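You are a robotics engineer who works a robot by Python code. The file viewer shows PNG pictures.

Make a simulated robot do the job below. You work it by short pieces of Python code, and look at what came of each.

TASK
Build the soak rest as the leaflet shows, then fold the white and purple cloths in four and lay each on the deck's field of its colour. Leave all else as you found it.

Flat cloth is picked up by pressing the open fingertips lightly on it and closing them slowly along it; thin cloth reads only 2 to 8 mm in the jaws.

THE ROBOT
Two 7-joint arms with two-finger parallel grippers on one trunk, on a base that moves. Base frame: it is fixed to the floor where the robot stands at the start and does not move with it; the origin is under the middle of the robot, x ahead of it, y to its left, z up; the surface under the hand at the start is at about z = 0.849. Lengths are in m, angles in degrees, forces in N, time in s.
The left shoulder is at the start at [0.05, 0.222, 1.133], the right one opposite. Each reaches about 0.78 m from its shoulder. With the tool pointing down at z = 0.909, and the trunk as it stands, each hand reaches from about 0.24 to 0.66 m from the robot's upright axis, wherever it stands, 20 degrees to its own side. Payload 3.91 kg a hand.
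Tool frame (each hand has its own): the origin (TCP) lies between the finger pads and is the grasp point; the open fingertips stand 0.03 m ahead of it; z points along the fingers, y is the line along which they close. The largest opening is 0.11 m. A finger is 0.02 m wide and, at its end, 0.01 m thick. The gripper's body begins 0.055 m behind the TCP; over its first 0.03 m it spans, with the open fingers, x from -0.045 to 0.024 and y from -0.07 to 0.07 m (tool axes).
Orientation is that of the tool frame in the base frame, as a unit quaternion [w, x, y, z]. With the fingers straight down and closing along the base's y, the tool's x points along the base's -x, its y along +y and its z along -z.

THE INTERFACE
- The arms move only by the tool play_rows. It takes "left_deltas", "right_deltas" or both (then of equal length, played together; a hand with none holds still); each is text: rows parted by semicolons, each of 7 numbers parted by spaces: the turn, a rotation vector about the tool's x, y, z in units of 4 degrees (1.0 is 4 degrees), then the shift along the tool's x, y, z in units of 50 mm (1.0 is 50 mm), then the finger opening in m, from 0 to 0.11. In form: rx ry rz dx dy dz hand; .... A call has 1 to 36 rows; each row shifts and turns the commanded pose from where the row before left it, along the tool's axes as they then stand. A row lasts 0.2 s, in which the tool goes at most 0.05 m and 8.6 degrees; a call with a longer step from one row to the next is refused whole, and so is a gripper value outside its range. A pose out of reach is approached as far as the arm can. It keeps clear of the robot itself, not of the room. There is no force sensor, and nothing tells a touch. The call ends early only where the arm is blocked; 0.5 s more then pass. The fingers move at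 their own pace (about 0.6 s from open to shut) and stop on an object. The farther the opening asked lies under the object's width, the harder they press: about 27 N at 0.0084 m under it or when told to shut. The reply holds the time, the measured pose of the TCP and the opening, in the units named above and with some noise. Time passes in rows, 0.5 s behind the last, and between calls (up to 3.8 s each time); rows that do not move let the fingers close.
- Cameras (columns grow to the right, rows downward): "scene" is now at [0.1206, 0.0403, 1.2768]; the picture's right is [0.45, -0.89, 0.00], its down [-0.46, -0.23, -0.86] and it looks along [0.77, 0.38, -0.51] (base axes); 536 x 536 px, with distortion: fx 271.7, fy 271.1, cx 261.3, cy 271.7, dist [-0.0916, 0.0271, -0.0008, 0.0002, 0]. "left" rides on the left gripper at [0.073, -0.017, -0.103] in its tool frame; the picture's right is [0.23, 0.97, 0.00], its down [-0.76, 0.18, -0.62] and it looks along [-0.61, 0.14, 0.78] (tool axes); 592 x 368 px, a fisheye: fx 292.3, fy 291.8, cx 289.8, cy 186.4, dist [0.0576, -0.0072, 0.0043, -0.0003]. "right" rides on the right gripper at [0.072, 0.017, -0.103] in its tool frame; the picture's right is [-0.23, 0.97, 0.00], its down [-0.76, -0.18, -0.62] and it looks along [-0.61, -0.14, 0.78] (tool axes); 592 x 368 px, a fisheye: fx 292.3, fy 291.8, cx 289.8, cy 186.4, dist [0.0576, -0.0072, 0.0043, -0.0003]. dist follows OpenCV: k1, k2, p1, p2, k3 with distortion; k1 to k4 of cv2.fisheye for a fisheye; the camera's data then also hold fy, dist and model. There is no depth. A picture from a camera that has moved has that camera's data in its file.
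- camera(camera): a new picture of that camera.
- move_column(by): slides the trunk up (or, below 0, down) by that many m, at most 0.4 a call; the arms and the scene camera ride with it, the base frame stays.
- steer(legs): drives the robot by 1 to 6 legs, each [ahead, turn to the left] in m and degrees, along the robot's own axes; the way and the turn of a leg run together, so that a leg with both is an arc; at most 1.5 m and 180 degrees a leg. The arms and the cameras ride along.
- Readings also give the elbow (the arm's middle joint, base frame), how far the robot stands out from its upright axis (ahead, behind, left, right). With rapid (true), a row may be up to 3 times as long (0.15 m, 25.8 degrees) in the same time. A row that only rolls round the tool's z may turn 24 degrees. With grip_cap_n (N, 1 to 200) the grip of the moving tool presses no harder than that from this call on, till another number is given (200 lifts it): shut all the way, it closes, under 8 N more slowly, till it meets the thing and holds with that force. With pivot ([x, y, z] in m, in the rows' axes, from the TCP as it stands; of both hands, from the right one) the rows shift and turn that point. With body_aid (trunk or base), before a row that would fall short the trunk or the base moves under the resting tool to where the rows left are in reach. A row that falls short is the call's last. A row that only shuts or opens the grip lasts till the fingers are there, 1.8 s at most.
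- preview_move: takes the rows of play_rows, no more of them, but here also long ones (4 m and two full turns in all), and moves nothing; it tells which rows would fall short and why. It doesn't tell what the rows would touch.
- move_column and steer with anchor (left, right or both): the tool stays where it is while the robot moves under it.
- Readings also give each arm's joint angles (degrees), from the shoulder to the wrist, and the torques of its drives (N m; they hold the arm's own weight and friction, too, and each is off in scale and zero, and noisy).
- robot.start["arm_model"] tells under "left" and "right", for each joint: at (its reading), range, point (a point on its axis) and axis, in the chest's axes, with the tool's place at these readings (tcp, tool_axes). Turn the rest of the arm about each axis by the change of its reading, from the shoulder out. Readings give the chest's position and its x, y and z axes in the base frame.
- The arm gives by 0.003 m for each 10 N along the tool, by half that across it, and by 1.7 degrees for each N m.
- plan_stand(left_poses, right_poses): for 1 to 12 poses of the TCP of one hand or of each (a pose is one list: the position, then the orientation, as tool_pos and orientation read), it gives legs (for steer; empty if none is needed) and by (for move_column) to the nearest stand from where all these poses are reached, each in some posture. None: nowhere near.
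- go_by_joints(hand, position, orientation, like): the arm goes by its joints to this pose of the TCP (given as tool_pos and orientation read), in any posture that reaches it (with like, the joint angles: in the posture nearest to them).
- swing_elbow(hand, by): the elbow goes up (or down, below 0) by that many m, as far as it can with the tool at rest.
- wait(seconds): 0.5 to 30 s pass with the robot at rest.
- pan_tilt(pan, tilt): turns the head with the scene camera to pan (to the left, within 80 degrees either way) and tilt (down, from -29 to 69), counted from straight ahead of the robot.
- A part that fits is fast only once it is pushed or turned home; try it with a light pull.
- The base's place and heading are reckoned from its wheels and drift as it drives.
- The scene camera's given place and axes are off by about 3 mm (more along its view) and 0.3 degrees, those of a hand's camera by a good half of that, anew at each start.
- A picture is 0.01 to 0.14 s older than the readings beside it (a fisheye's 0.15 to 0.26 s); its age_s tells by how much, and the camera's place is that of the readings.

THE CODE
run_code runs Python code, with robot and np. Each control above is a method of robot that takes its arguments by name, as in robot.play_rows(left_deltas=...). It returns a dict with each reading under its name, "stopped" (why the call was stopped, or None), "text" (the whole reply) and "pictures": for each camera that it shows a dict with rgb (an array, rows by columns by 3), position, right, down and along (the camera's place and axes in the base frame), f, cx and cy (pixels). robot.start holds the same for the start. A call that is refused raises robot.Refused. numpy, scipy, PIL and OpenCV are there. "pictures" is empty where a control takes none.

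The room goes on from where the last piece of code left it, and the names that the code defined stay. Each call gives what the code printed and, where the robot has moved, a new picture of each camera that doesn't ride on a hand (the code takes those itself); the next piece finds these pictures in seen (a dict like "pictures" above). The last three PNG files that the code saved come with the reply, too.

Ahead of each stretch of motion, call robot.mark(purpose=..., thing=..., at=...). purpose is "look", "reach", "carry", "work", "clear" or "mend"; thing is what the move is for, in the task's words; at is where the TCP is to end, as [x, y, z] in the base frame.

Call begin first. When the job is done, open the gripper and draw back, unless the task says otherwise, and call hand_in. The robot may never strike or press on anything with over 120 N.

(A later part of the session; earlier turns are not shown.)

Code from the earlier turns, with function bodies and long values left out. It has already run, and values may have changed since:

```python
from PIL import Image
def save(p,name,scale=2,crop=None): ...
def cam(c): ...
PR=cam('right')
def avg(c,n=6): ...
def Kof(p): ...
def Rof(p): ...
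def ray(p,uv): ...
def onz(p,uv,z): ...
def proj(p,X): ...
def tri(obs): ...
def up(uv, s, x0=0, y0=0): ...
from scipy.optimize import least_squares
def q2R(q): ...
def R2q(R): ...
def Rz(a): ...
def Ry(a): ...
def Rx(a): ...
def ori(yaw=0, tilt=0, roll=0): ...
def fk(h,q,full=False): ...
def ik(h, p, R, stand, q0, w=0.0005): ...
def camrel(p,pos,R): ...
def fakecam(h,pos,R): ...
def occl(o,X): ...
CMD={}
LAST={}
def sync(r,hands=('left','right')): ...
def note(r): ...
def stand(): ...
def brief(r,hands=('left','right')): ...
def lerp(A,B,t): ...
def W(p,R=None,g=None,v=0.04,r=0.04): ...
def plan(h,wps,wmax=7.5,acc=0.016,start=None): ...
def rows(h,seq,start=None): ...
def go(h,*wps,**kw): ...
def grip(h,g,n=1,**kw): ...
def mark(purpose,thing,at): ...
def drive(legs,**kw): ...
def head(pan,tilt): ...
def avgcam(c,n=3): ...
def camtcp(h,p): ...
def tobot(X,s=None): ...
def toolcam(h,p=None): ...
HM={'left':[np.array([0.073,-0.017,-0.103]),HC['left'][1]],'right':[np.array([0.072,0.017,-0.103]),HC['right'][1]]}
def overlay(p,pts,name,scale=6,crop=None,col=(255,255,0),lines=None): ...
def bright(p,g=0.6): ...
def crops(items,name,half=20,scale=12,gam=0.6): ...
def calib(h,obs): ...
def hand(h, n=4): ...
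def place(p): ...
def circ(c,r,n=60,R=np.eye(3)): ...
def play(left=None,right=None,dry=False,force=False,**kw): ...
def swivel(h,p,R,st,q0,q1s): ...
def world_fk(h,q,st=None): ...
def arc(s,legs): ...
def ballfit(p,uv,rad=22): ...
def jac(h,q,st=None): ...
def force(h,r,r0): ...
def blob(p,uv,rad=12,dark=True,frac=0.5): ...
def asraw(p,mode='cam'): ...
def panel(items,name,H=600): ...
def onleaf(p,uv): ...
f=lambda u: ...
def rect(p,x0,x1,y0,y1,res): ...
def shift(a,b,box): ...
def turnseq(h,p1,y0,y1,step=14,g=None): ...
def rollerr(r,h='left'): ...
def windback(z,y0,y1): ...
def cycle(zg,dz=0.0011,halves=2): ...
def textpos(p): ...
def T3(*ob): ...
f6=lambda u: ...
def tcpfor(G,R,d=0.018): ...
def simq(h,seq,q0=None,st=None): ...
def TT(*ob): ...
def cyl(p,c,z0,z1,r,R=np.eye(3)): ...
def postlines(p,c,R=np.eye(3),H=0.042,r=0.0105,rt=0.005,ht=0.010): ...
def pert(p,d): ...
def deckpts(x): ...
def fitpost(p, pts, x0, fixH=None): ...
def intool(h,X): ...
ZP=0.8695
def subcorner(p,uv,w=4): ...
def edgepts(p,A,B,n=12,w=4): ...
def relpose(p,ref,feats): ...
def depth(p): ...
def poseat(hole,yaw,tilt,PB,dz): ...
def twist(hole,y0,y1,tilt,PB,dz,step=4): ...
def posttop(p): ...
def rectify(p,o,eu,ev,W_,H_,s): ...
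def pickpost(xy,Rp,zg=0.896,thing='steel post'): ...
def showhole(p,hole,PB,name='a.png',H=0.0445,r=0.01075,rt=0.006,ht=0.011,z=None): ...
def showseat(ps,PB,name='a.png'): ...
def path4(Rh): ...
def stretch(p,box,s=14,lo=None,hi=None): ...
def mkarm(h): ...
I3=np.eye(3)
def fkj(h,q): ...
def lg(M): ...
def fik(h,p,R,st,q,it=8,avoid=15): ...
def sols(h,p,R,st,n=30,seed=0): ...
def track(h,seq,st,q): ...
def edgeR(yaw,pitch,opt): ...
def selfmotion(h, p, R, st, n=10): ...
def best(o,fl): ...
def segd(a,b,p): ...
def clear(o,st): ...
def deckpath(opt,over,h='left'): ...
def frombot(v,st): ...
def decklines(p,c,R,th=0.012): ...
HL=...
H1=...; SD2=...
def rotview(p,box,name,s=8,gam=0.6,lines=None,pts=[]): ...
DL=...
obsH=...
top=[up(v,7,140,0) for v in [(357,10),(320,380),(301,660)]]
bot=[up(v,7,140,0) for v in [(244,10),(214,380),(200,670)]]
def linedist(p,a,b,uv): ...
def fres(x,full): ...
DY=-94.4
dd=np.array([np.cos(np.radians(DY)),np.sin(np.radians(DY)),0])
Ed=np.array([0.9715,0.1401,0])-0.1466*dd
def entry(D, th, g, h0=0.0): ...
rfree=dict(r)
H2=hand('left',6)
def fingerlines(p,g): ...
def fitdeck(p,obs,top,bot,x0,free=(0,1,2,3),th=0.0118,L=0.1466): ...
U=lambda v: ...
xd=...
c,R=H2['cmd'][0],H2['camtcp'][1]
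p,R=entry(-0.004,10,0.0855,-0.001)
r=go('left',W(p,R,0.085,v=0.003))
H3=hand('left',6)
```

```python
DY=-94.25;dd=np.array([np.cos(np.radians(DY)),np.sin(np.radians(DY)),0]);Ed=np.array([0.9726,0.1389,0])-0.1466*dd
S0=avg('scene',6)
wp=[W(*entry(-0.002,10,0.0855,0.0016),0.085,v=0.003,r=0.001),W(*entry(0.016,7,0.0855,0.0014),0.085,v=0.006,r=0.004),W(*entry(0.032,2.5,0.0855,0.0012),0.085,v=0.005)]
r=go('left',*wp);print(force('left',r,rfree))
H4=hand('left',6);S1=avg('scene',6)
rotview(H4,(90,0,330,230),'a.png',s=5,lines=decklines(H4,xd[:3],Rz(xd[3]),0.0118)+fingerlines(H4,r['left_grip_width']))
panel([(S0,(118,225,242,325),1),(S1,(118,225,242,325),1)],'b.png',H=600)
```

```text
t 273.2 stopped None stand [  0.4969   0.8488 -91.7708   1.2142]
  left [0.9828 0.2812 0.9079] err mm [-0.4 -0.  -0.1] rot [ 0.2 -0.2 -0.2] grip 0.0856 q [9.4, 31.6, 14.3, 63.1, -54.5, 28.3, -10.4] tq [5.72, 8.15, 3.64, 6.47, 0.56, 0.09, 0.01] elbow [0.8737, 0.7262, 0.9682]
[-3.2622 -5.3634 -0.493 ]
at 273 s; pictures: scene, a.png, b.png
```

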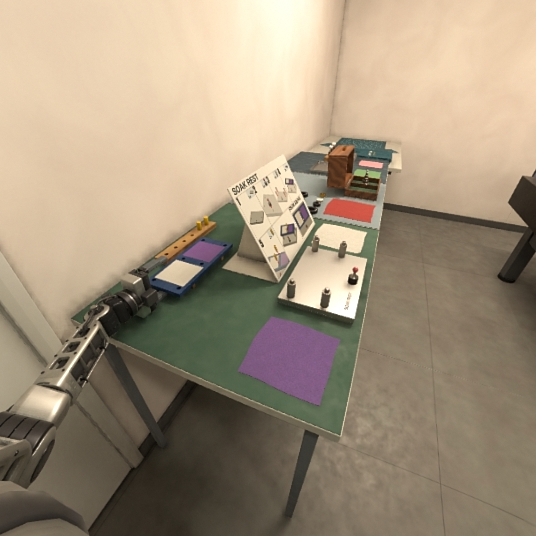

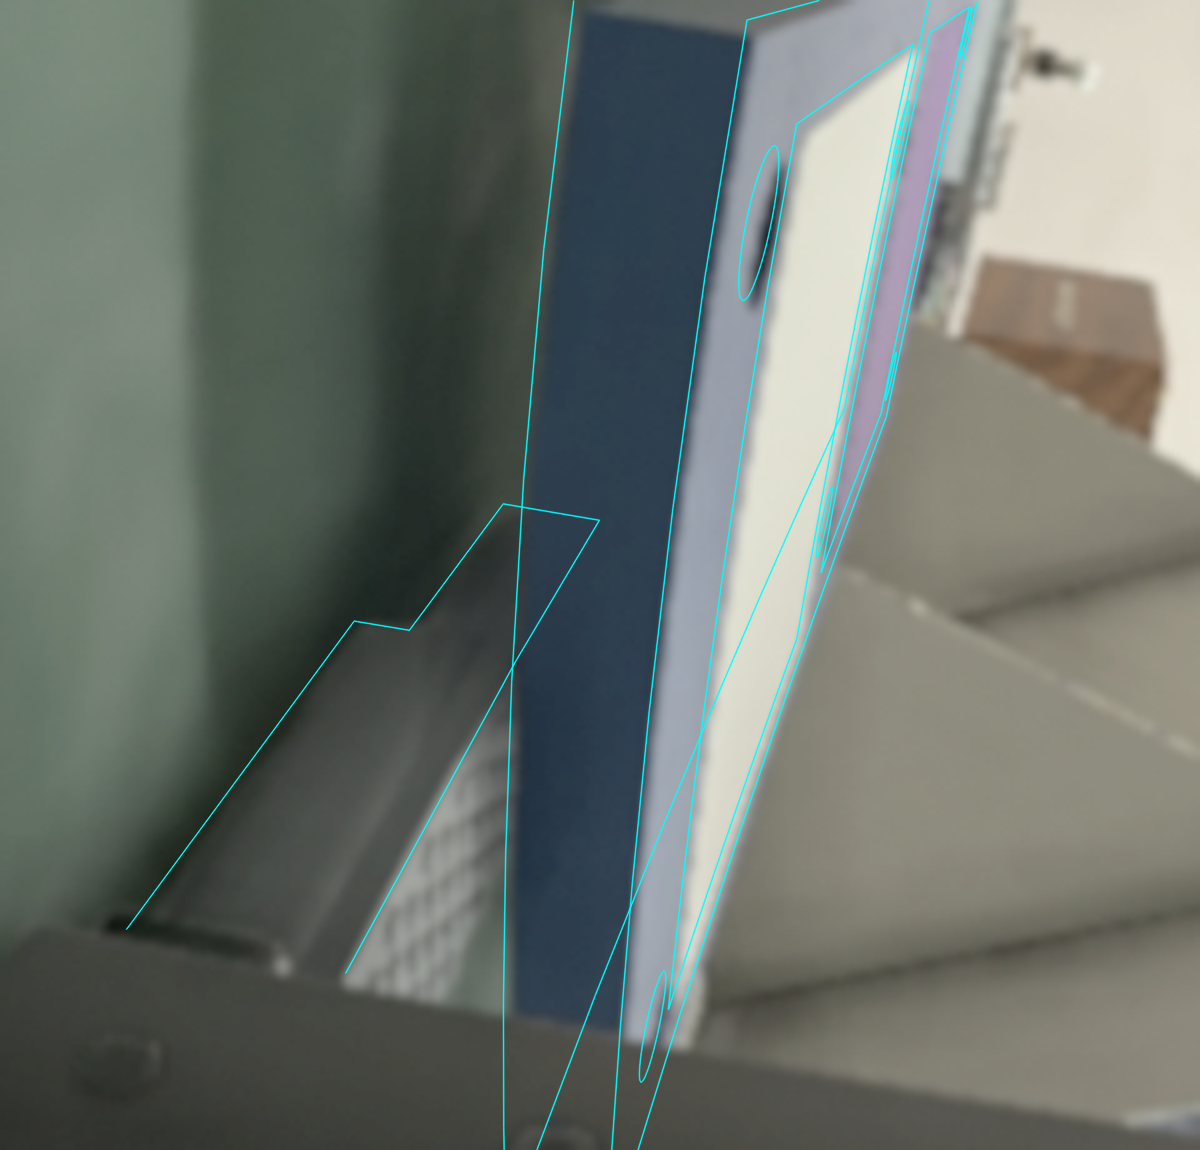

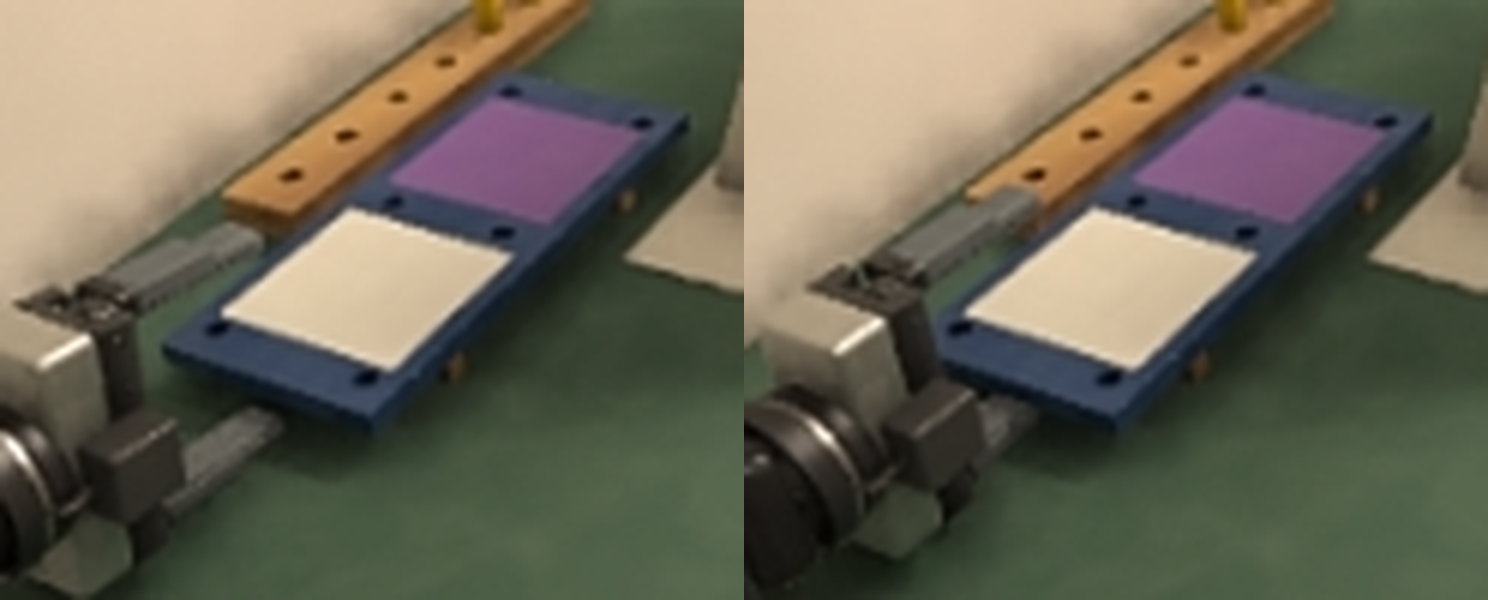

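```python
r=go('left',W(*entry(0.048,1.5,0.0855,0.0015),0.085,v=0.005));print(force('left',r,rfree))
H5=hand('left',4)
p0_,R0_=CMD['left'];piv=np.array([0.9726,0.1389,0.8655])+0.085*dd
pad0=p0_-0.04275*R0_[:,1];ax=R0_[:,0]
seq=[]
for k,t in enumerate([0.06,0.18,0.33,0.48,0.63,0.78,0.91,1.0]):
    a=9*t;g=0.085+(0.013-0.085)*t;Rk=edgeR(DY,1.5+7.5*t,'B')
    M=edgeR(DY,a,'B')@edgeR(DY,0,'B').T
    seq.append((piv+M@(pad0-piv)+g/2*Rk[:,1],Rk,g))
print(np.round([s[0] for s in seq],4))
mark('work','deck',seq[-1][0])
r=play(left=seq+[(seq[-1][0],seq[-1][1],0.0)])
rg=dict(r);H6=hand('left',4);S2=avg('scene',6)
Image.fromarray(np.vstack([H5['rgb'],H6['rgb']])).resize((888,1104),Image.BICUBIC).save('a.png')
panel([(S2,(108,210,252,330),1)],'b.png',H=840)
```

```text
t 274.3 stopped None stand [  0.4968   0.8487 -91.7708   1.2142]
  left [0.982  0.2651 0.9078] err mm [-0.  -0.9 -0.5] rot [ 0.  -0.  -0.2] grip 0.0855 q [13.8, 30.2, 14.4, 58.2, -54.2, 30.2, -13.8] tq [6.29, 7.16, 3.11, 6.36, 0.65, 0.2, -0.04] elbow [0.8676, 0.704, 0.9722]
[-3.8021 -8.4944 -1.34  ]
[[0.982  0.2658 0.9079]
 [0.982  0.2653 0.9076]
 [0.982  0.2647 0.9072]
 [0.9819 0.2643 0.9068]
 [0.9819 0.2639 0.9064]
 [0.9819 0.2637 0.906 ]
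 [0.9819 0.2636 0.9056]
 [0.9819 0.2635 0.9054]]
t 277.5 stopped None stand [  0.4962   0.848  -91.7765   1.2149]
  left [0.9815 0.2636 0.9056] err mm [-0.4  0.1  0.2] rot [ 0.3 -0.1  0.1] grip 0.0119 q [12.2, 38.2, 3.1, 62.8, -58.6, 21.2, 2.1] tq [7.74, 9.9, 6.72, 8.21, 0.9, -0.04, -0.02] elbow [0.9006, 0.7183, 0.9944]
at 278 s; pictures: scene, a.png, b.png
```

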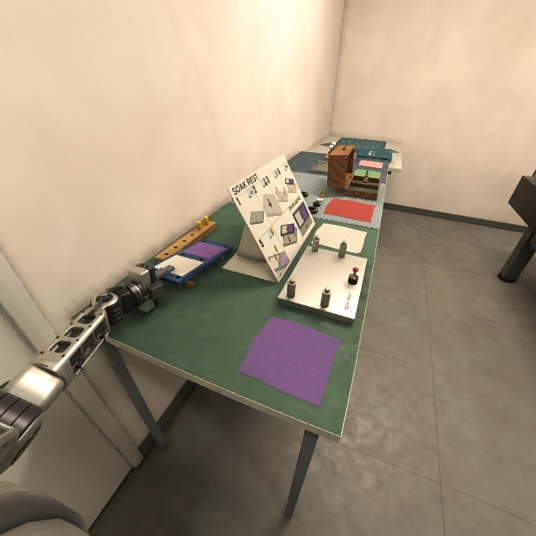

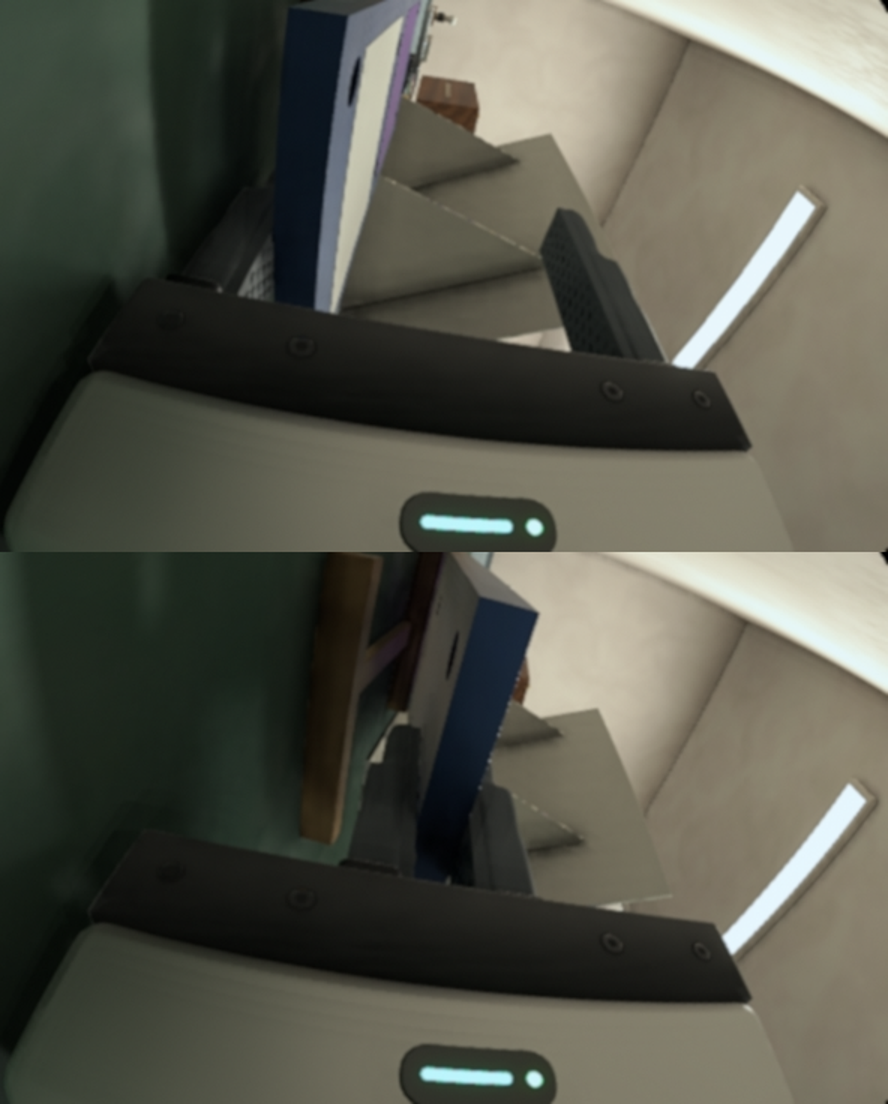

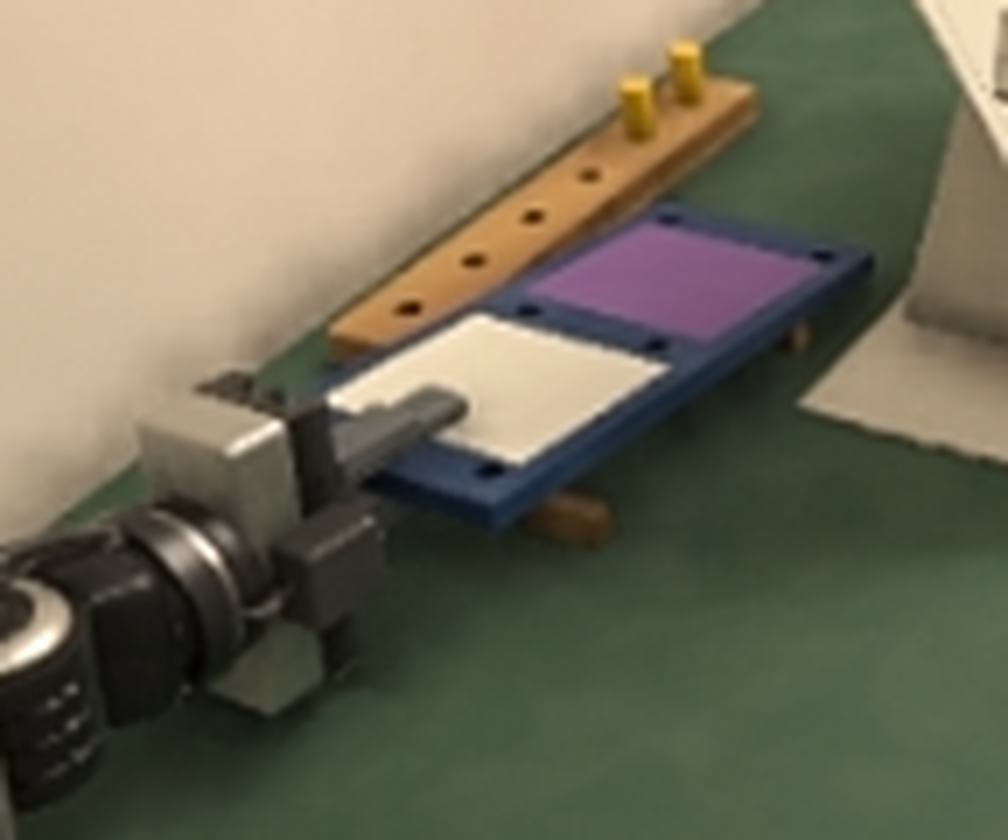

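```python
pg=CMD['left'][0].copy();Rl=lambda y:edgeR(y,0,'B')
ds=np.array([np.cos(np.radians(-93.6)),np.sin(np.radians(-93.6)),0])
Cs=np.array([0.5876,0.0620,0.920]);Ts=Cs-ds*(0.1466-0.018)
def corners(p,R): return np.array([p+R@np.array([a,0,z]) for a in (0.063,-0.063) for z in (-0.018,0.275)])
w1=[W(pg+[0,0.003,0.045],Rl(-94.3),v=0.012,r=0.015),W(pg+[0.005,0.165,0.06],Rl(-95),v=0.03)]
w2=[W([0.80,0.435,0.972],Rl(-100),v=0.035,r=0.06),W([0.635,0.39,0.972],Rl(-98),v=0.035,r=0.06),W(Ts+[0,0,0.035],Rl(-93.6),v=0.025)]
seq=plan('left',w1+w2);o=track('left',seq,stand(),LAST['left_joint angles'])
for s,x in zip(seq,o):
    C=corners(s[0],s[1]);print(np.round(s[0],3),'farB',np.round(C[1,:2],3),'farF',np.round(C[3,:2],3),np.round(x[0]),np.round(x[2][3],2),round(x[4],3),round(x[1],4))
```

```text
[0.982 0.264 0.915] farB [ 1.024 -0.013] farF [ 0.899 -0.003] [ 12.  37.   6.  64. -58.  22.  -0.] [0.9  0.72 0.99] 0.056 0.0
[0.982 0.265 0.927] farB [ 1.024 -0.013] farF [ 0.899 -0.004] [ 11.  36.   8.  65. -57.  23.  -2.] [0.89 0.72 0.98] 0.058 0.0
[0.982 0.266 0.939] farB [ 1.024 -0.013] farF [ 0.898 -0.003] [ 11.  35.  10.  66. -56.  24.  -4.] [0.89 0.72 0.98] 0.06 0.0
[0.982 0.279 0.951] farB [ 1.024 -0.   ] farF [0.899 0.009] [  8.  35.  13.  70. -55.  24.  -4.] [0.89 0.73 0.98] 0.063 0.0
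[0.983 0.307 0.954] farB [1.024 0.028] farF [0.899 0.038] [  0.  36.  16.  77. -54.  24.  -3.] [0.89 0.77 0.98] 0.066 0.0
[0.984 0.337 0.957] farB [1.025 0.057] farF [0.899 0.068] [ -7.  36.  20.  83. -53.  23.  -2.] [0.9  0.79 0.98] 0.069 0.0
[0.985 0.366 0.96 ] farB [1.025 0.086] farF [0.899 0.097] [-13.  35.  24.  88. -52.  24.  -1.] [0.9  0.82 0.98] 0.072 0.0
[0.986 0.395 0.962] farB [1.025 0.116] farF [0.899 0.126] [-20.  34.  28.  93. -51.  25.  -1.] [0.89 0.85 0.98] 0.076 0.0
[0.973 0.422 0.965] farB [1.01  0.142] farF [0.885 0.154] [-26.  31.  31.  99. -50.  25.  -1.] [0.88 0.88 0.98] 0.077 0.0
[0.942 0.43  0.967] farB [0.975 0.15 ] farF [0.849 0.163] [-29.  29.  30. 105. -52.  21.  -1.] [0.87 0.89 0.98] 0.073 0.0
[0.908 0.431 0.968] farB [0.936 0.151] farF [0.811 0.166] [-31.  29.  26. 110. -54.  17.   0.] [0.87 0.9  0.98] 0.067 0.0
[0.873 0.432 0.969] farB [0.897 0.151] farF [0.773 0.169] [-32.  28.  22. 114. -56.  12.   0.] [0.87 0.91 0.99] 0.06 0.0
[0.839 0.433 0.971] farB [0.859 0.152] farF [0.735 0.171] [-33.  29.  17. 118. -58.   7.   1.] [0.87 0.91 0.99] 0.052 0.0
[0.805 0.431 0.971] farB [0.823 0.149] farF [0.698 0.17 ] [-32.  31.  10. 121. -60.  -0.   1.] [0.87 0.9  0.99] 0.045 0.0
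[0.772 0.426 0.972] farB [0.788 0.144] farF [0.664 0.165] [-29.  33.   1. 123. -60.  -9.  -0.] [0.88 0.89 0.99] 0.043 0.0
[0.738 0.418 0.972] farB [0.756 0.137] farF [0.632 0.157] [-24.  35.  -8. 124. -59. -17.  -4.] [0.89 0.87 0.98] 0.046 0.0
[0.705 0.409 0.972] farB [0.725 0.128] farF [0.601 0.147] [-18.  34. -16. 124. -57. -24.  -9.] [0.88 0.85 0.97] 0.052 0.0
[0.674 0.399 0.972] farB [0.696 0.117] farF [0.571 0.136] [-12.  31. -23. 122. -56. -28. -13.] [0.87 0.82 0.96] 0.056 0.0
[0.648 0.381 0.971] farB [0.673 0.1  ] farF [0.548 0.117] [ -7.  27. -28. 119. -55. -31. -17.] [0.85 0.8  0.95] 0.06 0.0
[0.632 0.358 0.969] farB [0.66  0.077] farF [0.535 0.094] [ -1.  24. -30. 114. -54. -32. -19.] [0.83 0.78 0.94] 0.061 0.0
[0.624 0.334 0.967] farB [0.654 0.054] farF [0.529 0.068] [  3.  21. -31. 109. -53. -32. -19.] [0.81 0.76 0.94] 0.061 0.0
[0.619 0.31  0.965] farB [0.652 0.03 ] farF [0.527 0.044] [  7.  19. -31. 104. -53. -31. -19.] [0.8  0.74 0.93] 0.06 0.0
[0.615 0.286 0.963] farB [0.65  0.006] farF [0.525 0.019] [ 11.  17. -31.  99. -53. -30. -19.] [0.79 0.72 0.94] 0.057 0.0
[0.61  0.263 0.961] farB [ 0.648 -0.017] farF [ 0.522 -0.006] [ 15.  14. -31.  93. -55. -29. -18.] [0.78 0.7  0.94] 0.054 0.0
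[0.605 0.239 0.959] farB [ 0.646 -0.04 ] farF [ 0.52 -0.03] [ 19.  11. -30.  86. -57. -27. -16.] [0.76 0.68 0.94] 0.05 0.0
[0.601 0.215 0.957] farB [ 0.643 -0.064] farF [ 0.518 -0.055] [ 23.   8. -29.  79. -60. -25. -13.] [0.75 0.66 0.95] 0.044 0.0
[0.597 0.197 0.956] farB [ 0.642 -0.081] farF [ 0.516 -0.073] [ 25.   6. -28.  74. -64. -24. -10.] [0.74 0.65 0.95] 0.04 0.0
[0.596 0.19  0.955] farB [ 0.641 -0.088] farF [ 0.516 -0.08 ] [ 27.   5. -28.  72. -66. -23.  -9.] [0.73 0.64 0.96] 0.038 0.0
at 278 s; pictures: none, as the robot has not moved
```

```python
mark('carry','deck',Ts)
r=go('left',W(pg+[0,0.006,0.05],Rl(-94.3),v=0.012))
print(force('left',r,rfree))
H7=hand('left',6);S3=avg('scene',6)
Image.fromarray(np.vstack([H6['rgb'],H7['rgb']])).resize((888,1104),Image.BICUBIC).save('a.png')
p,R=CMD['left'];cd=p+R@np.array([0,0.006,0.1466-0.018])
overlay(S3,[],'b.png',scale=8,crop=(118,200,252,310),lines=decklines(S3,cd,Rz(-4.3),0.012))
```

```text
t 280.1 stopped None stand [  0.4965   0.8475 -91.7708   1.2149]
  left [0.9824 0.27   0.9557] err mm [0.5 0.5 0.3] rot [ 0.4 -0.3  0.2] grip 0.012 q [9.1, 35.8, 11.3, 69.8, -55.1, 23.0, -3.1] tq [11.71, 10.64, 10.94, 12.01, 2.72, 0.17, -0.08] elbow [0.8923, 0.7308, 0.9791]
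[-2.804   3.4425 15.719 ]
at 280 s; pictures: scene, a.png, b.png
```

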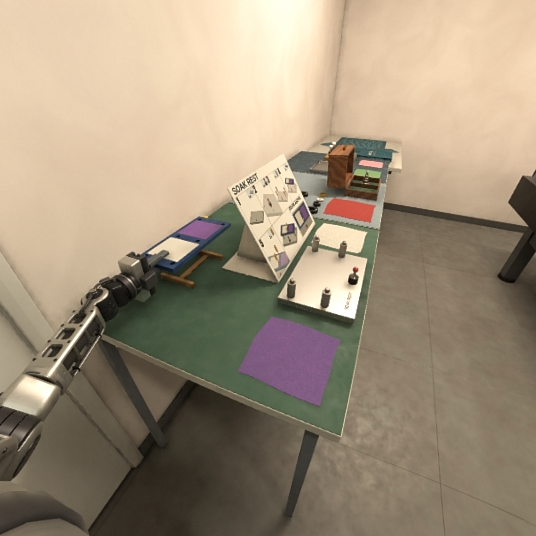

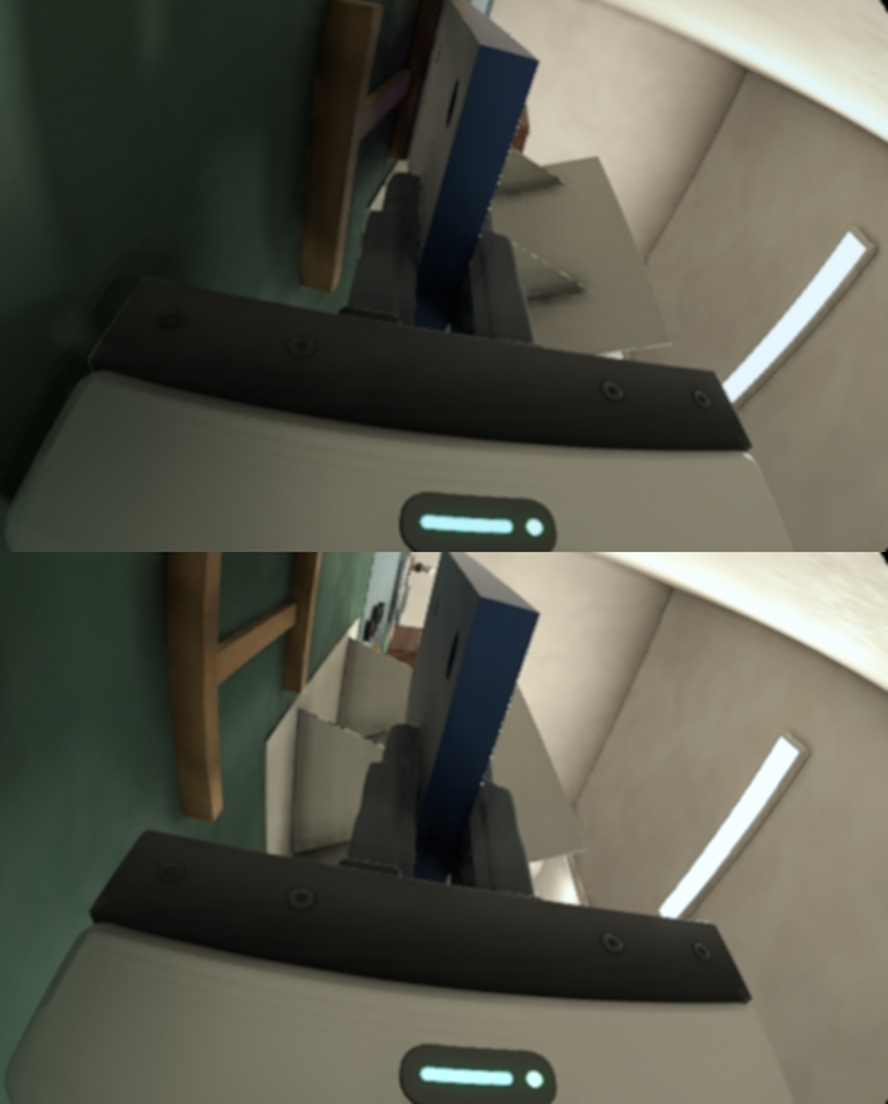

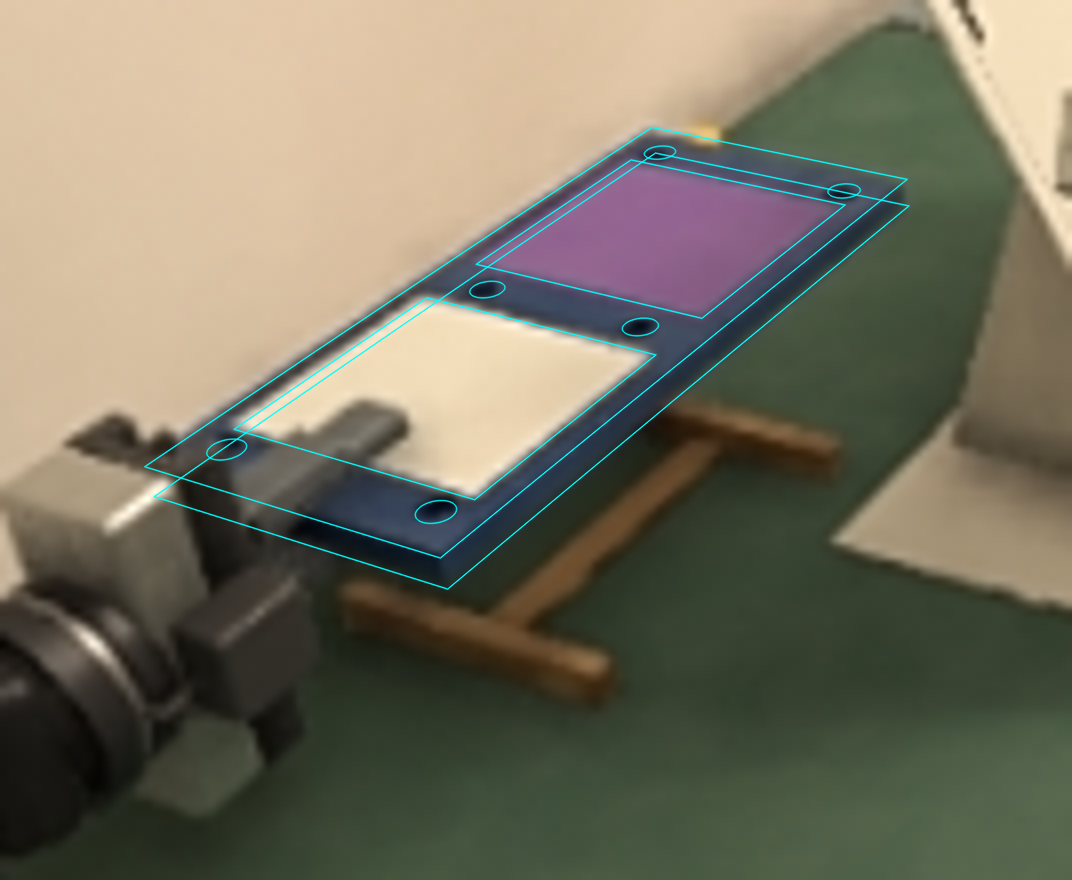

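```python
def camat(h,p,R):
    q=dict(H7 if h=='left' else PR);q['position']=p+R@HM[h][0];q['right'],q['down'],q['along']=(R@HM[h][1]).T;return q
pts=np.array([[*HL[k],z] for k in HL for z in (0.87,0.96)])
for yaw,tilt,cp in [(-52,35,(0.41,0.28,1.09)),(-45,35,(0.40,0.27,1.09)),(-45,38,(0.39,0.27,1.08)),(-55,35,(0.43,0.28,1.10))]:
    Ro=ori(yaw,tilt);po=np.array(cp)-Ro@HM['right'][0]
    seqr=plan('right',[W(po,Ro,0.11,v=0.03)]);o=track('right',seqr,stand(),LAST['right_joint angles'])
    print(yaw,tilt,np.round(po,3),len(seqr),round(max(x[1] for x in o),4),np.round(o[-1][0]),round(o[-1][4],3),np.round(o[-1][2][3],2))
    print('   ',np.round(proj(camat('right',po,Ro),pts)).astype(int).tolist())
```

```text
-52 35 [0.468 0.179 1.048] 17 0.0454 [  86.    8.  -84.   46.  -96.   57. -171.] 0.058 [0.24 0.51 1.2 ]
    [[422, 14], [456, 85], [358, -28], [393, 47], [293, 126], [301, 180], [239, 117], [243, 176]]
-45 35 [0.47  0.177 1.048] 17 0.1016 [  86.    6.  -82.   41.  -91.   58. -171.] 0.051 [0.25 0.51 1.2 ]
    [[408, 25], [439, 95], [352, -21], [385, 54], [270, 128], [277, 183], [217, 116], [220, 177]]
-45 38 [0.461 0.176 1.044] 17 0.1 [  85.    9.  -82.   45.  -90.   54. -171.] 0.056 [0.24 0.51 1.19]
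    [[415, 20], [445, 92], [361, -25], [395, 55], [273, 120], [281, 175], [220, 109], [224, 170]]
-55 35 [0.483 0.177 1.058] 18 0.0271 [  87.    4.  -82.   44.  -99.   58. -171.] 0.056 [0.26 0.51 1.2 ]
    [[416, -5], [453, 63], [345, -47], [378, 23], [294, 117], [302, 171], [238, 109], [242, 168]]
at 280 s; pictures: none, as the robot has not moved
```

```python
def visible(uv):
    u,v=uv.T;edge=186+(u-97)*(247-186)/(476-97)
    edge=np.where(True,186+(495-u)*(247-186)/(476-97),edge)  # right camera: mirrored housing edge
    return np.minimum.reduce([u-10,582-u,v-8,edge-12-v])
pts=np.array([[*HL[k],z] for k in HL for z in (0.905,0.96)]);res=[];qr=np.array(LAST['right_joint angles']);st=stand()
for yaw in (-60,-70,-80,-90):
  for tilt in (15,25,35):
    for roll in (-20,0,20):
      for cp in [(0.43,0.28,1.09),(0.43,0.33,1.10),(0.47,0.33,1.12),(0.40,0.30,1.08),(0.45,0.30,1.13)]:
        Ro=ori(yaw,tilt,roll);po=np.array(cp)-Ro@HM['right'][0]
        vis=visible(proj(camat('right',po,Ro),pts)).min()
        if vis<0: continue
        o=track('right',plan('right',[W(po,Ro,0.11,v=0.05)],wmax=15),st,qr)
        if max(x[1] for x in o)<2e-3: res.append((round(vis),round(o[-1][3]),yaw,tilt,roll,cp,np.round(po,3),np.round(o[-1][0])))
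for x in sorted(res,key=lambda x:-min(x[0],15)-min(x[1],10))[:20]: print(*x)
Image.fromarray(cam('right')['rgb']).save('a.png')
```

```text
13 10 -70 35 20 (0.43, 0.33, 1.1) [0.487 0.229 1.058] [  80.   16.  -73.   65. -100.   59. -162.]
7 15 -60 35 0 (0.43, 0.33, 1.1) [0.473 0.222 1.058] [  83.   14.  -78.   68. -113.   64. -157.]
6 6 -60 35 0 (0.4, 0.3, 1.08) [0.443 0.192 1.038] [  83.   14.  -80.   58. -109.   59. -166.]
1 12 -70 35 20 (0.47, 0.33, 1.12) [0.527 0.229 1.078] [  82.    9.  -73.   61. -101.   60. -160.]
at 280 s; pictures: a.png
```

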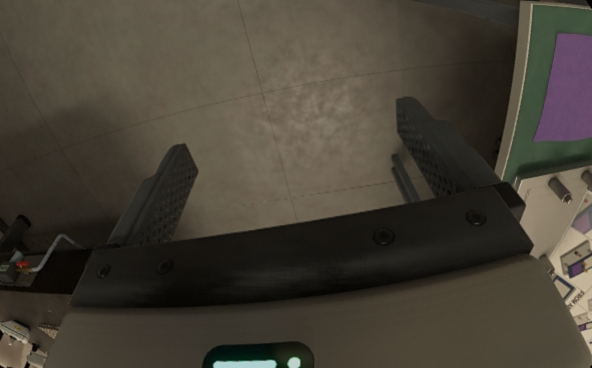

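```python
Ro=ori(-61,35);po=np.array([0.42,0.322,1.092])-Ro@HM['right'][0]
sl=plan('left',[W(pg+[0.006,0.182,0.065],Rl(-95),v=0.024,r=0.035),W([0.76,0.447,0.972],Rl(-99),v=0.026)],acc=0.008)
sr=plan('right',[W(po,Ro,0.11,v=0.028)])
print(len(sl),len(sr),min(corners(s[0],s[1])[[1,3],1].min() for s in sl if corners(s[0],s[1])[3,0]<0.885))
mark('carry','deck',Ts)
r=play(left=sl,right=sr)
RO1=hand('right',10);H8=hand('left',4)
ls=[]
for k,v in HL.items(): ls+=postlines(RO1,[*v,ZP],H=0.0445,r=0.01075,rt=0.006,ht=0.011)
overlay(RO1,[],'a.png',scale=2,lines=ls)
Image.fromarray(H8['rgb']).save('b.png')
```

```text
19 17 0.1650519859995921
t 285.9 stopped None stand [  0.4983   0.8476 -91.7708   1.2141]
  left [0.7629 0.4511 0.9671] err mm [ 2.9  4.1 -4.9] rot [0.3 0.2 0.2] grip 0.0144 q [-31.5, 8.4, 12.9, 126.6, 75.4, -14.1, -150.6] tq [4.39, 1.8, 3.38, 14.62, 1.27, 1.66, 0.01] elbow [0.7693, 0.9268, 0.9556]
  right [0.4624 0.2151 1.0498] err mm [ 0.8  1.5 -0.1] rot [ 0.2 -0.2  0.1] grip 0.1099 q [82.0, 14.3, -77.3, 65.6, -113.4, 63.4, -158.9] tq [13.49, -0.06, 4.0, 1.46, -0.08, -0.62, 0.06] elbow [0.2093, 0.513, 1.1777]
at 286 s; pictures: scene, a.png, b.png
```

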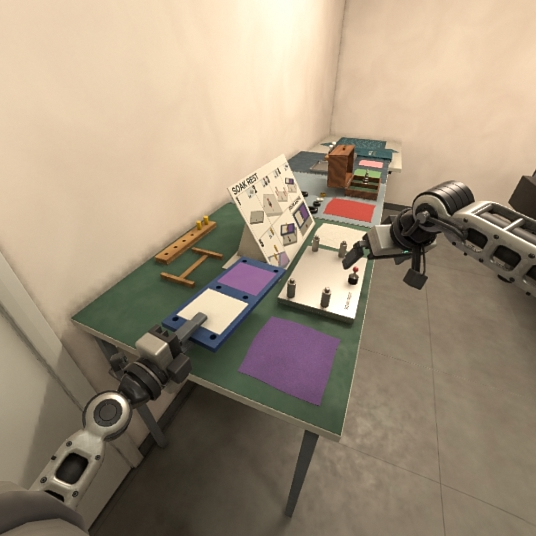

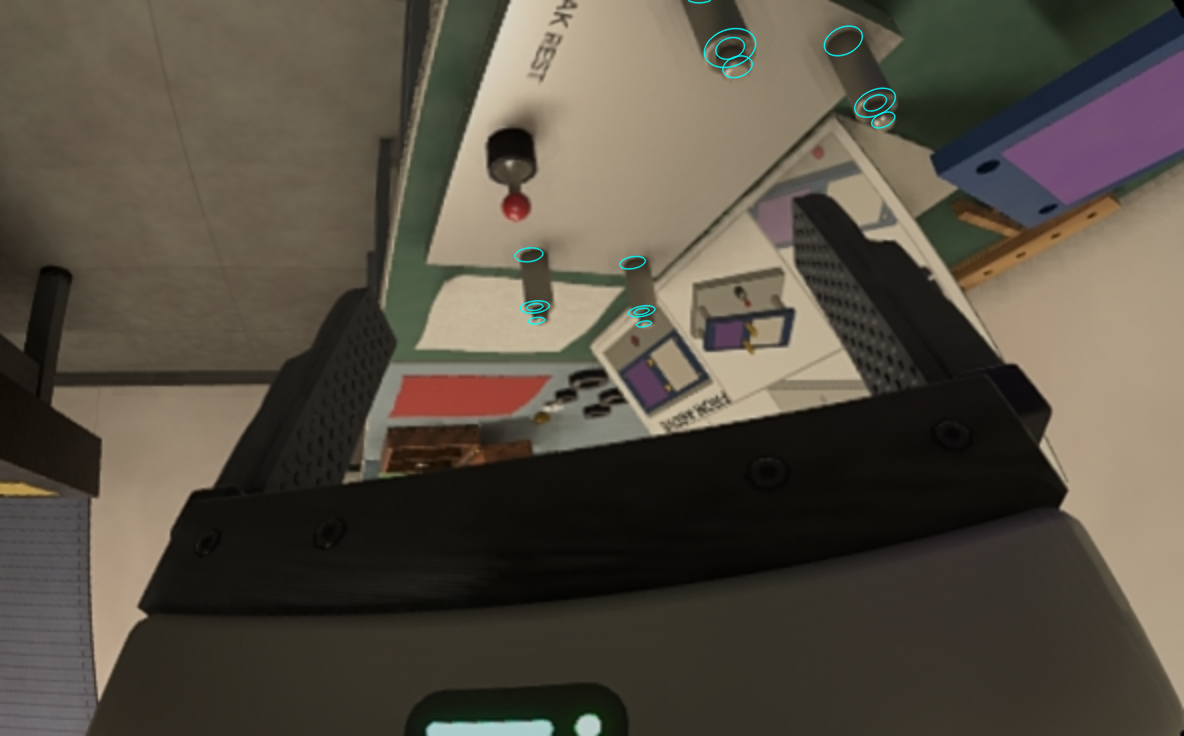

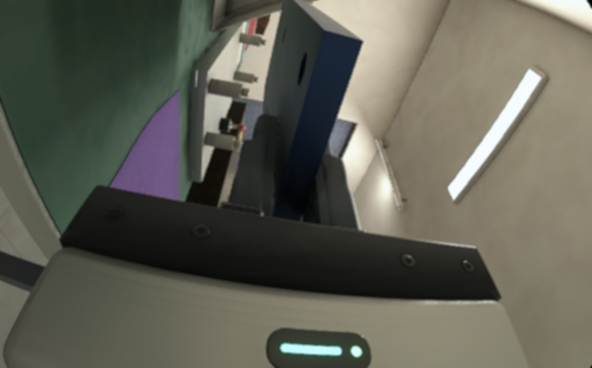

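```python
rr=robot.camera(camera='left');print({k:v for k,v in rr.items() if 'grip' in k or 'time' in k})
H9=hand('left',6)
panel([(H7,(250,0,380,230),0.5),(H8,(250,0,380,230),0.5),(H9,(250,0,380,230),0.5)],'a.png',H=900)
st=stand();q=np.array(LAST['left_joint angles']);p,R=CMD['left']
RU=lambda y,u=2.3:edgeR(y,-u,'B')
w2=[W([0.64,0.42,0.975],RU(-98),v=0.02,r=0.06),W(Ts+[0,0,0.035],RU(-93.6),v=0.02)]
seq=plan('left',w2,acc=0.006)
def walk(h,p,R,st,q,dz):
    q=np.array(q,float);z0=fik(h,p,R,st,q,it=3,avoid=0)[2][3][2]
    for k in range(200):
        r=fik(h,p,R,st,q,it=2,avoid=0);q=r[0]
        if (r[2][3][2]-z0-dz)*np.sign(dz)>=0:break
        v=np.linalg.svd(fkj(h,q)[3])[2][-1]
        if k==0: sg=np.sign((fkj(h,q+v)[2][3][2]-fkj(h,q)[2][3][2])*dz);v=v*sg
        elif v@nv<0: v=-v
        nv=v;q=q+2*v
    return q
for dz in (0,0.03,0.06,0.1):
    qq=walk('left',p,R,st,q,dz) if dz else q
    o=track('left',seq,st,qq);Q=np.array([x[0] for x in o])
    print(dz,np.round(qq),np.round(o[0][2][3],2),'->',np.round(Q[-1]),np.round(o[-1][2][3],2),'err',round(max(x[1] for x in o),4),'rate',np.round(abs(np.diff(Q,axis=0)).max(0)),'marg',round(min(x[3] for x in o)),clear(o,st))
```

```text
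{}
0 [ -32.    8.   13.  127.   75.  -14. -151.] [0.75 0.92 0.95] -> [  22.  -16.    4.   70.   28.    0. -134.] [0.63 0.67 0.96] err 0.0 rate [4. 3. 2. 5. 4. 2. 2.] marg 6 [0.35 0.75 0.1  0.14]
0.03 [-33.  26.   4. 127. -44.  -6. -22.] [0.85 0.91 0.98] -> [ 22. -19.   7.  70. -83.   2. -27.] [0.62 0.67 0.96] err 0.0001 rate [4. 4. 6. 5. 7. 4. 3.] marg 4 [0.32 0.85 0.1  0.22]
0.06 [-33.  40.  -4. 127. -73. -19.  14.] [0.91 0.89 1.01] -> [ 27.   6. -29.  70. -74. -23.   1.] [0.73 0.64 0.96] err 0.0 rate [4. 3. 4. 5. 3. 3. 4.] marg 17 [0.27 0.91 0.1  0.31]
0.1 [-30.  55. -15. 127. -75. -33.  23.] [0.96 0.85 1.04] -> [ 29.   9. -36.  70. -71. -28.   4.] [0.75 0.63 0.96] err 0.0 rate [4. 3. 4. 5. 2. 1. 5.] marg 17 [0.22 0.96 0.1  0.33]
at 286 s; pictures: a.png
```

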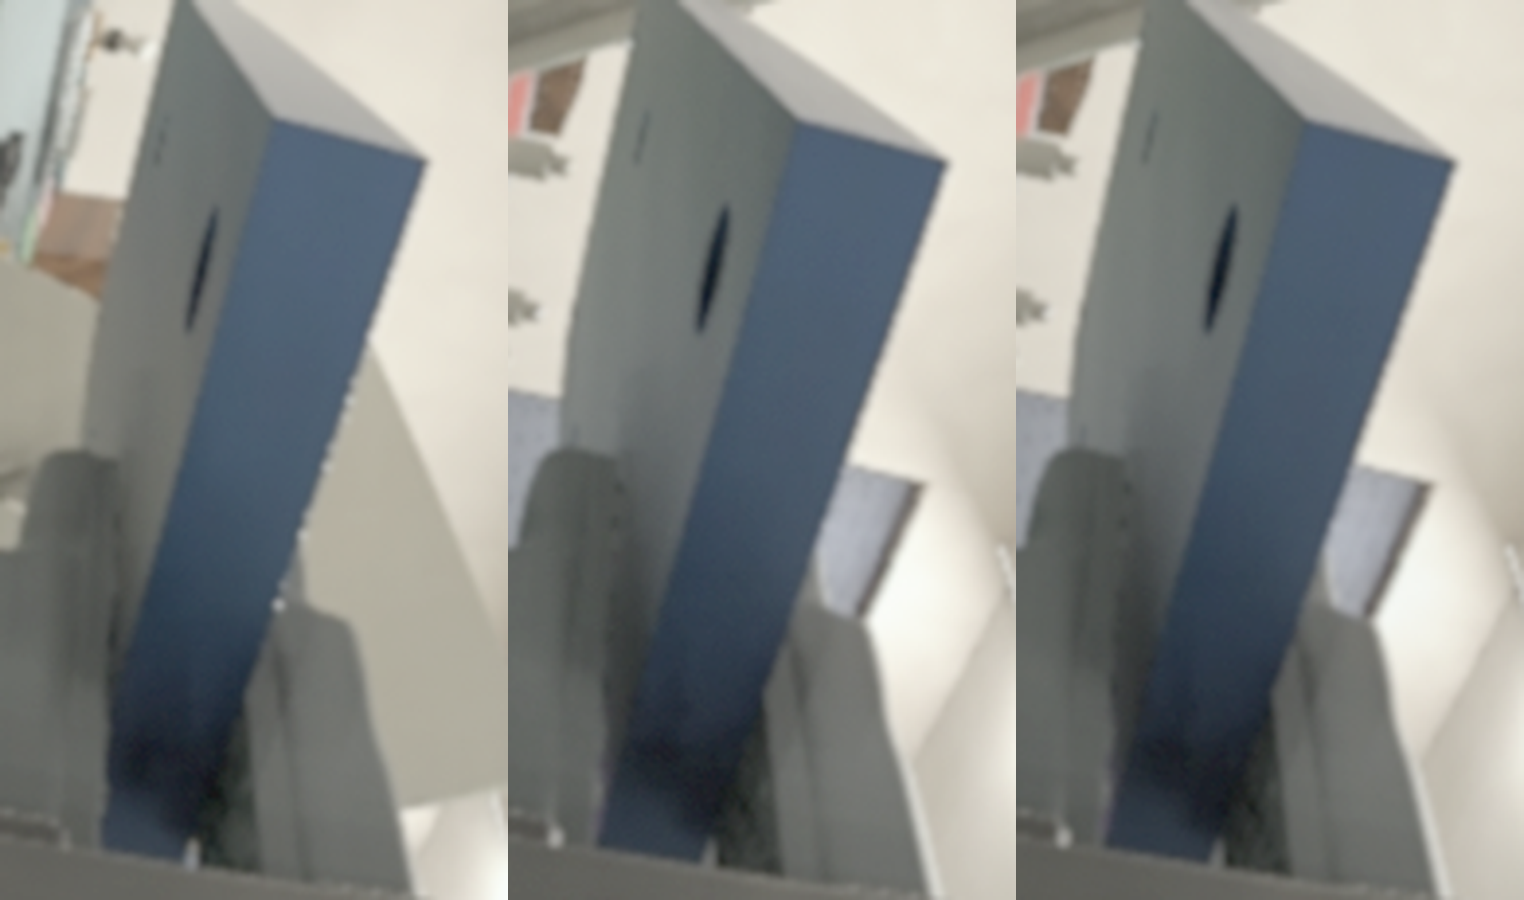

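```python
for u in (10,14):
    pa=p+[-0.02,-0.005,0.01];Ra=RU(-99,u)
    s1=plan('left',[W(pa,Ra,v=0.01)],wmax=2.5,acc=0.003);o=track('left',s1,st,q);Q=np.array([q]+[x[0] for x in o])
    print(u,len(s1),np.round(Q[-1]),np.round(o[-1][2][3],2),'rate',np.round(abs(np.diff(Q,axis=0)).max(0)))
    for dz in (0.02,0.04,0.06,0.09,0.12):
        qq=walk('left',pa,Ra,st,Q[-1],dz)
        seq=plan('left',[W([0.64,0.42,0.98],RU(-98,8),v=0.02,r=0.06),W(Ts+[0,0,0.035],RU(-93.6),v=0.02)],acc=0.006,start=(pa,Ra,0))
        o=track('left',seq,st,qq);Q2=np.array([x[0] for x in o])
        print('  ',dz,np.round(qq),np.round(o[0][2][3],2),'->',np.round(Q2[-1]),np.round(o[-1][2][3],2),'rate',np.round(abs(np.diff(Q2,axis=0)).max(0)),'min|q6|',abs(Q2[:,5]).min().round(),'marg',round(min(x[3] for x in o)),clear(o,st))
```

```text
10 7 [ -22.  -17.   23.  123.   94.  -36. -171.] [0.64 0.89 0.94] rate [ 3. 11.  6.  1. 13. 11. 14.]
   0.02 [ -19.  -23.   29.  123.   89.  -44. -171.] [0.63 0.88 0.94] -> [  22.  -16.    3.   70.   44.    1. -150.] [0.63 0.67 0.96] rate [ 4.  8.  8.  5. 12. 12.  7.] min|q6| 0.0 marg 1 [0.38 0.71 0.1  0.13]
   0.04 [ -19.  -23.   29.  123.   89.  -44. -171.] [0.63 0.88 0.94] -> [  22.  -16.    3.   70.   44.    1. -150.] [0.63 0.67 0.96] rate [ 4.  8.  8.  5. 12. 12.  7.] min|q6| 0.0 marg 1 [0.38 0.71 0.1  0.13]
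   0.06 [ -19.  -23.   29.  123.   89.  -44. -171.] [0.63 0.88 0.94] -> [  22.  -16.    3.   70.   44.    1. -150.] [0.63 0.67 0.96] rate [ 4.  8.  8.  5. 12. 12.  7.] min|q6| 0.0 marg 1 [0.38 0.71 0.1  0.13]
   0.09 [ -19.  -23.   29.  123.   89.  -44. -171.] [0.63 0.88 0.94] -> [  22.  -16.    3.   70.   44.    1. -150.] [0.63 0.67 0.96] rate [ 4.  8.  8.  5. 12. 12.  7.] min|q6| 0.0 marg 1 [0.38 0.71 0.1  0.13]
   0.12 [ -19.  -23.   29.  123.   89.  -44. -171.] [0.63 0.88 0.94] -> [  22.  -16.    3.   70.   44.    1. -150.] [0.63 0.67 0.96] rate [ 4.  8.  8.  5. 12. 12.  7.] min|q6| 0.0 marg 1 [0.38 0.71 0.1  0.13]
14 8 [ -18.  -22.   30.  120.   96.  -45. -171.] [0.62 0.86 0.94] rate [ 4. 14.  6.  1. 14. 13. 11.]
   0.02 [ -16.  -23.   32.  120.   94.  -48. -171.] [0.62 0.87 0.94] -> [  22.  -16.    3.   70.   44.    1. -150.] [0.63 0.67 0.96] rate [ 4. 12. 11.  5. 20. 16.  6.] min|q6| 0.0 marg 1 [0.37 0.69 0.1  0.12]
   0.04 [ -16.  -23.   32.  120.   94.  -48. -171.] [0.62 0.87 0.94] -> [  22.  -16.    3.   70.   44.    1. -150.] [0.63 0.67 0.96] rate [ 4. 12. 11.  5. 20. 16.  6.] min|q6| 0.0 marg 1 [0.37 0.69 0.1  0.12]
   0.06 [ -16.  -23.   32.  120.   94.  -48. -171.] [0.62 0.87 0.94] -> [  22.  -16.    3.   70.   44.    1. -150.] [0.63 0.67 0.96] rate [ 4. 12. 11.  5. 20. 16.  6.] min|q6| 0.0 marg 1 [0.37 0.69 0.1  0.12]
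   0.09 [ -16.  -23.   32.  120.   94.  -48. -171.] [0.62 0.87 0.94] -> [  22.  -16.    3.   70.   44.    1. -150.] [0.63 0.67 0.96] rate [ 4. 12. 11.  5. 20. 16.  6.] min|q6| 0.0 marg 1 [0.37 0.69 0.1  0.12]
   0.12 [ -16.  -23.   32.  120.   94.  -48. -171.] [0.62 0.87 0.94] -> [  22.  -16.    3.   70.   44.    1. -150.] [0.63 0.67 0.96] rate [ 4. 12. 11.  5. 20. 16.  6.] min|q6| 0.0 marg 1 [0.37 0.69 0.1  0.12]
at 286 s; pictures: none, as the robot has not moved
```

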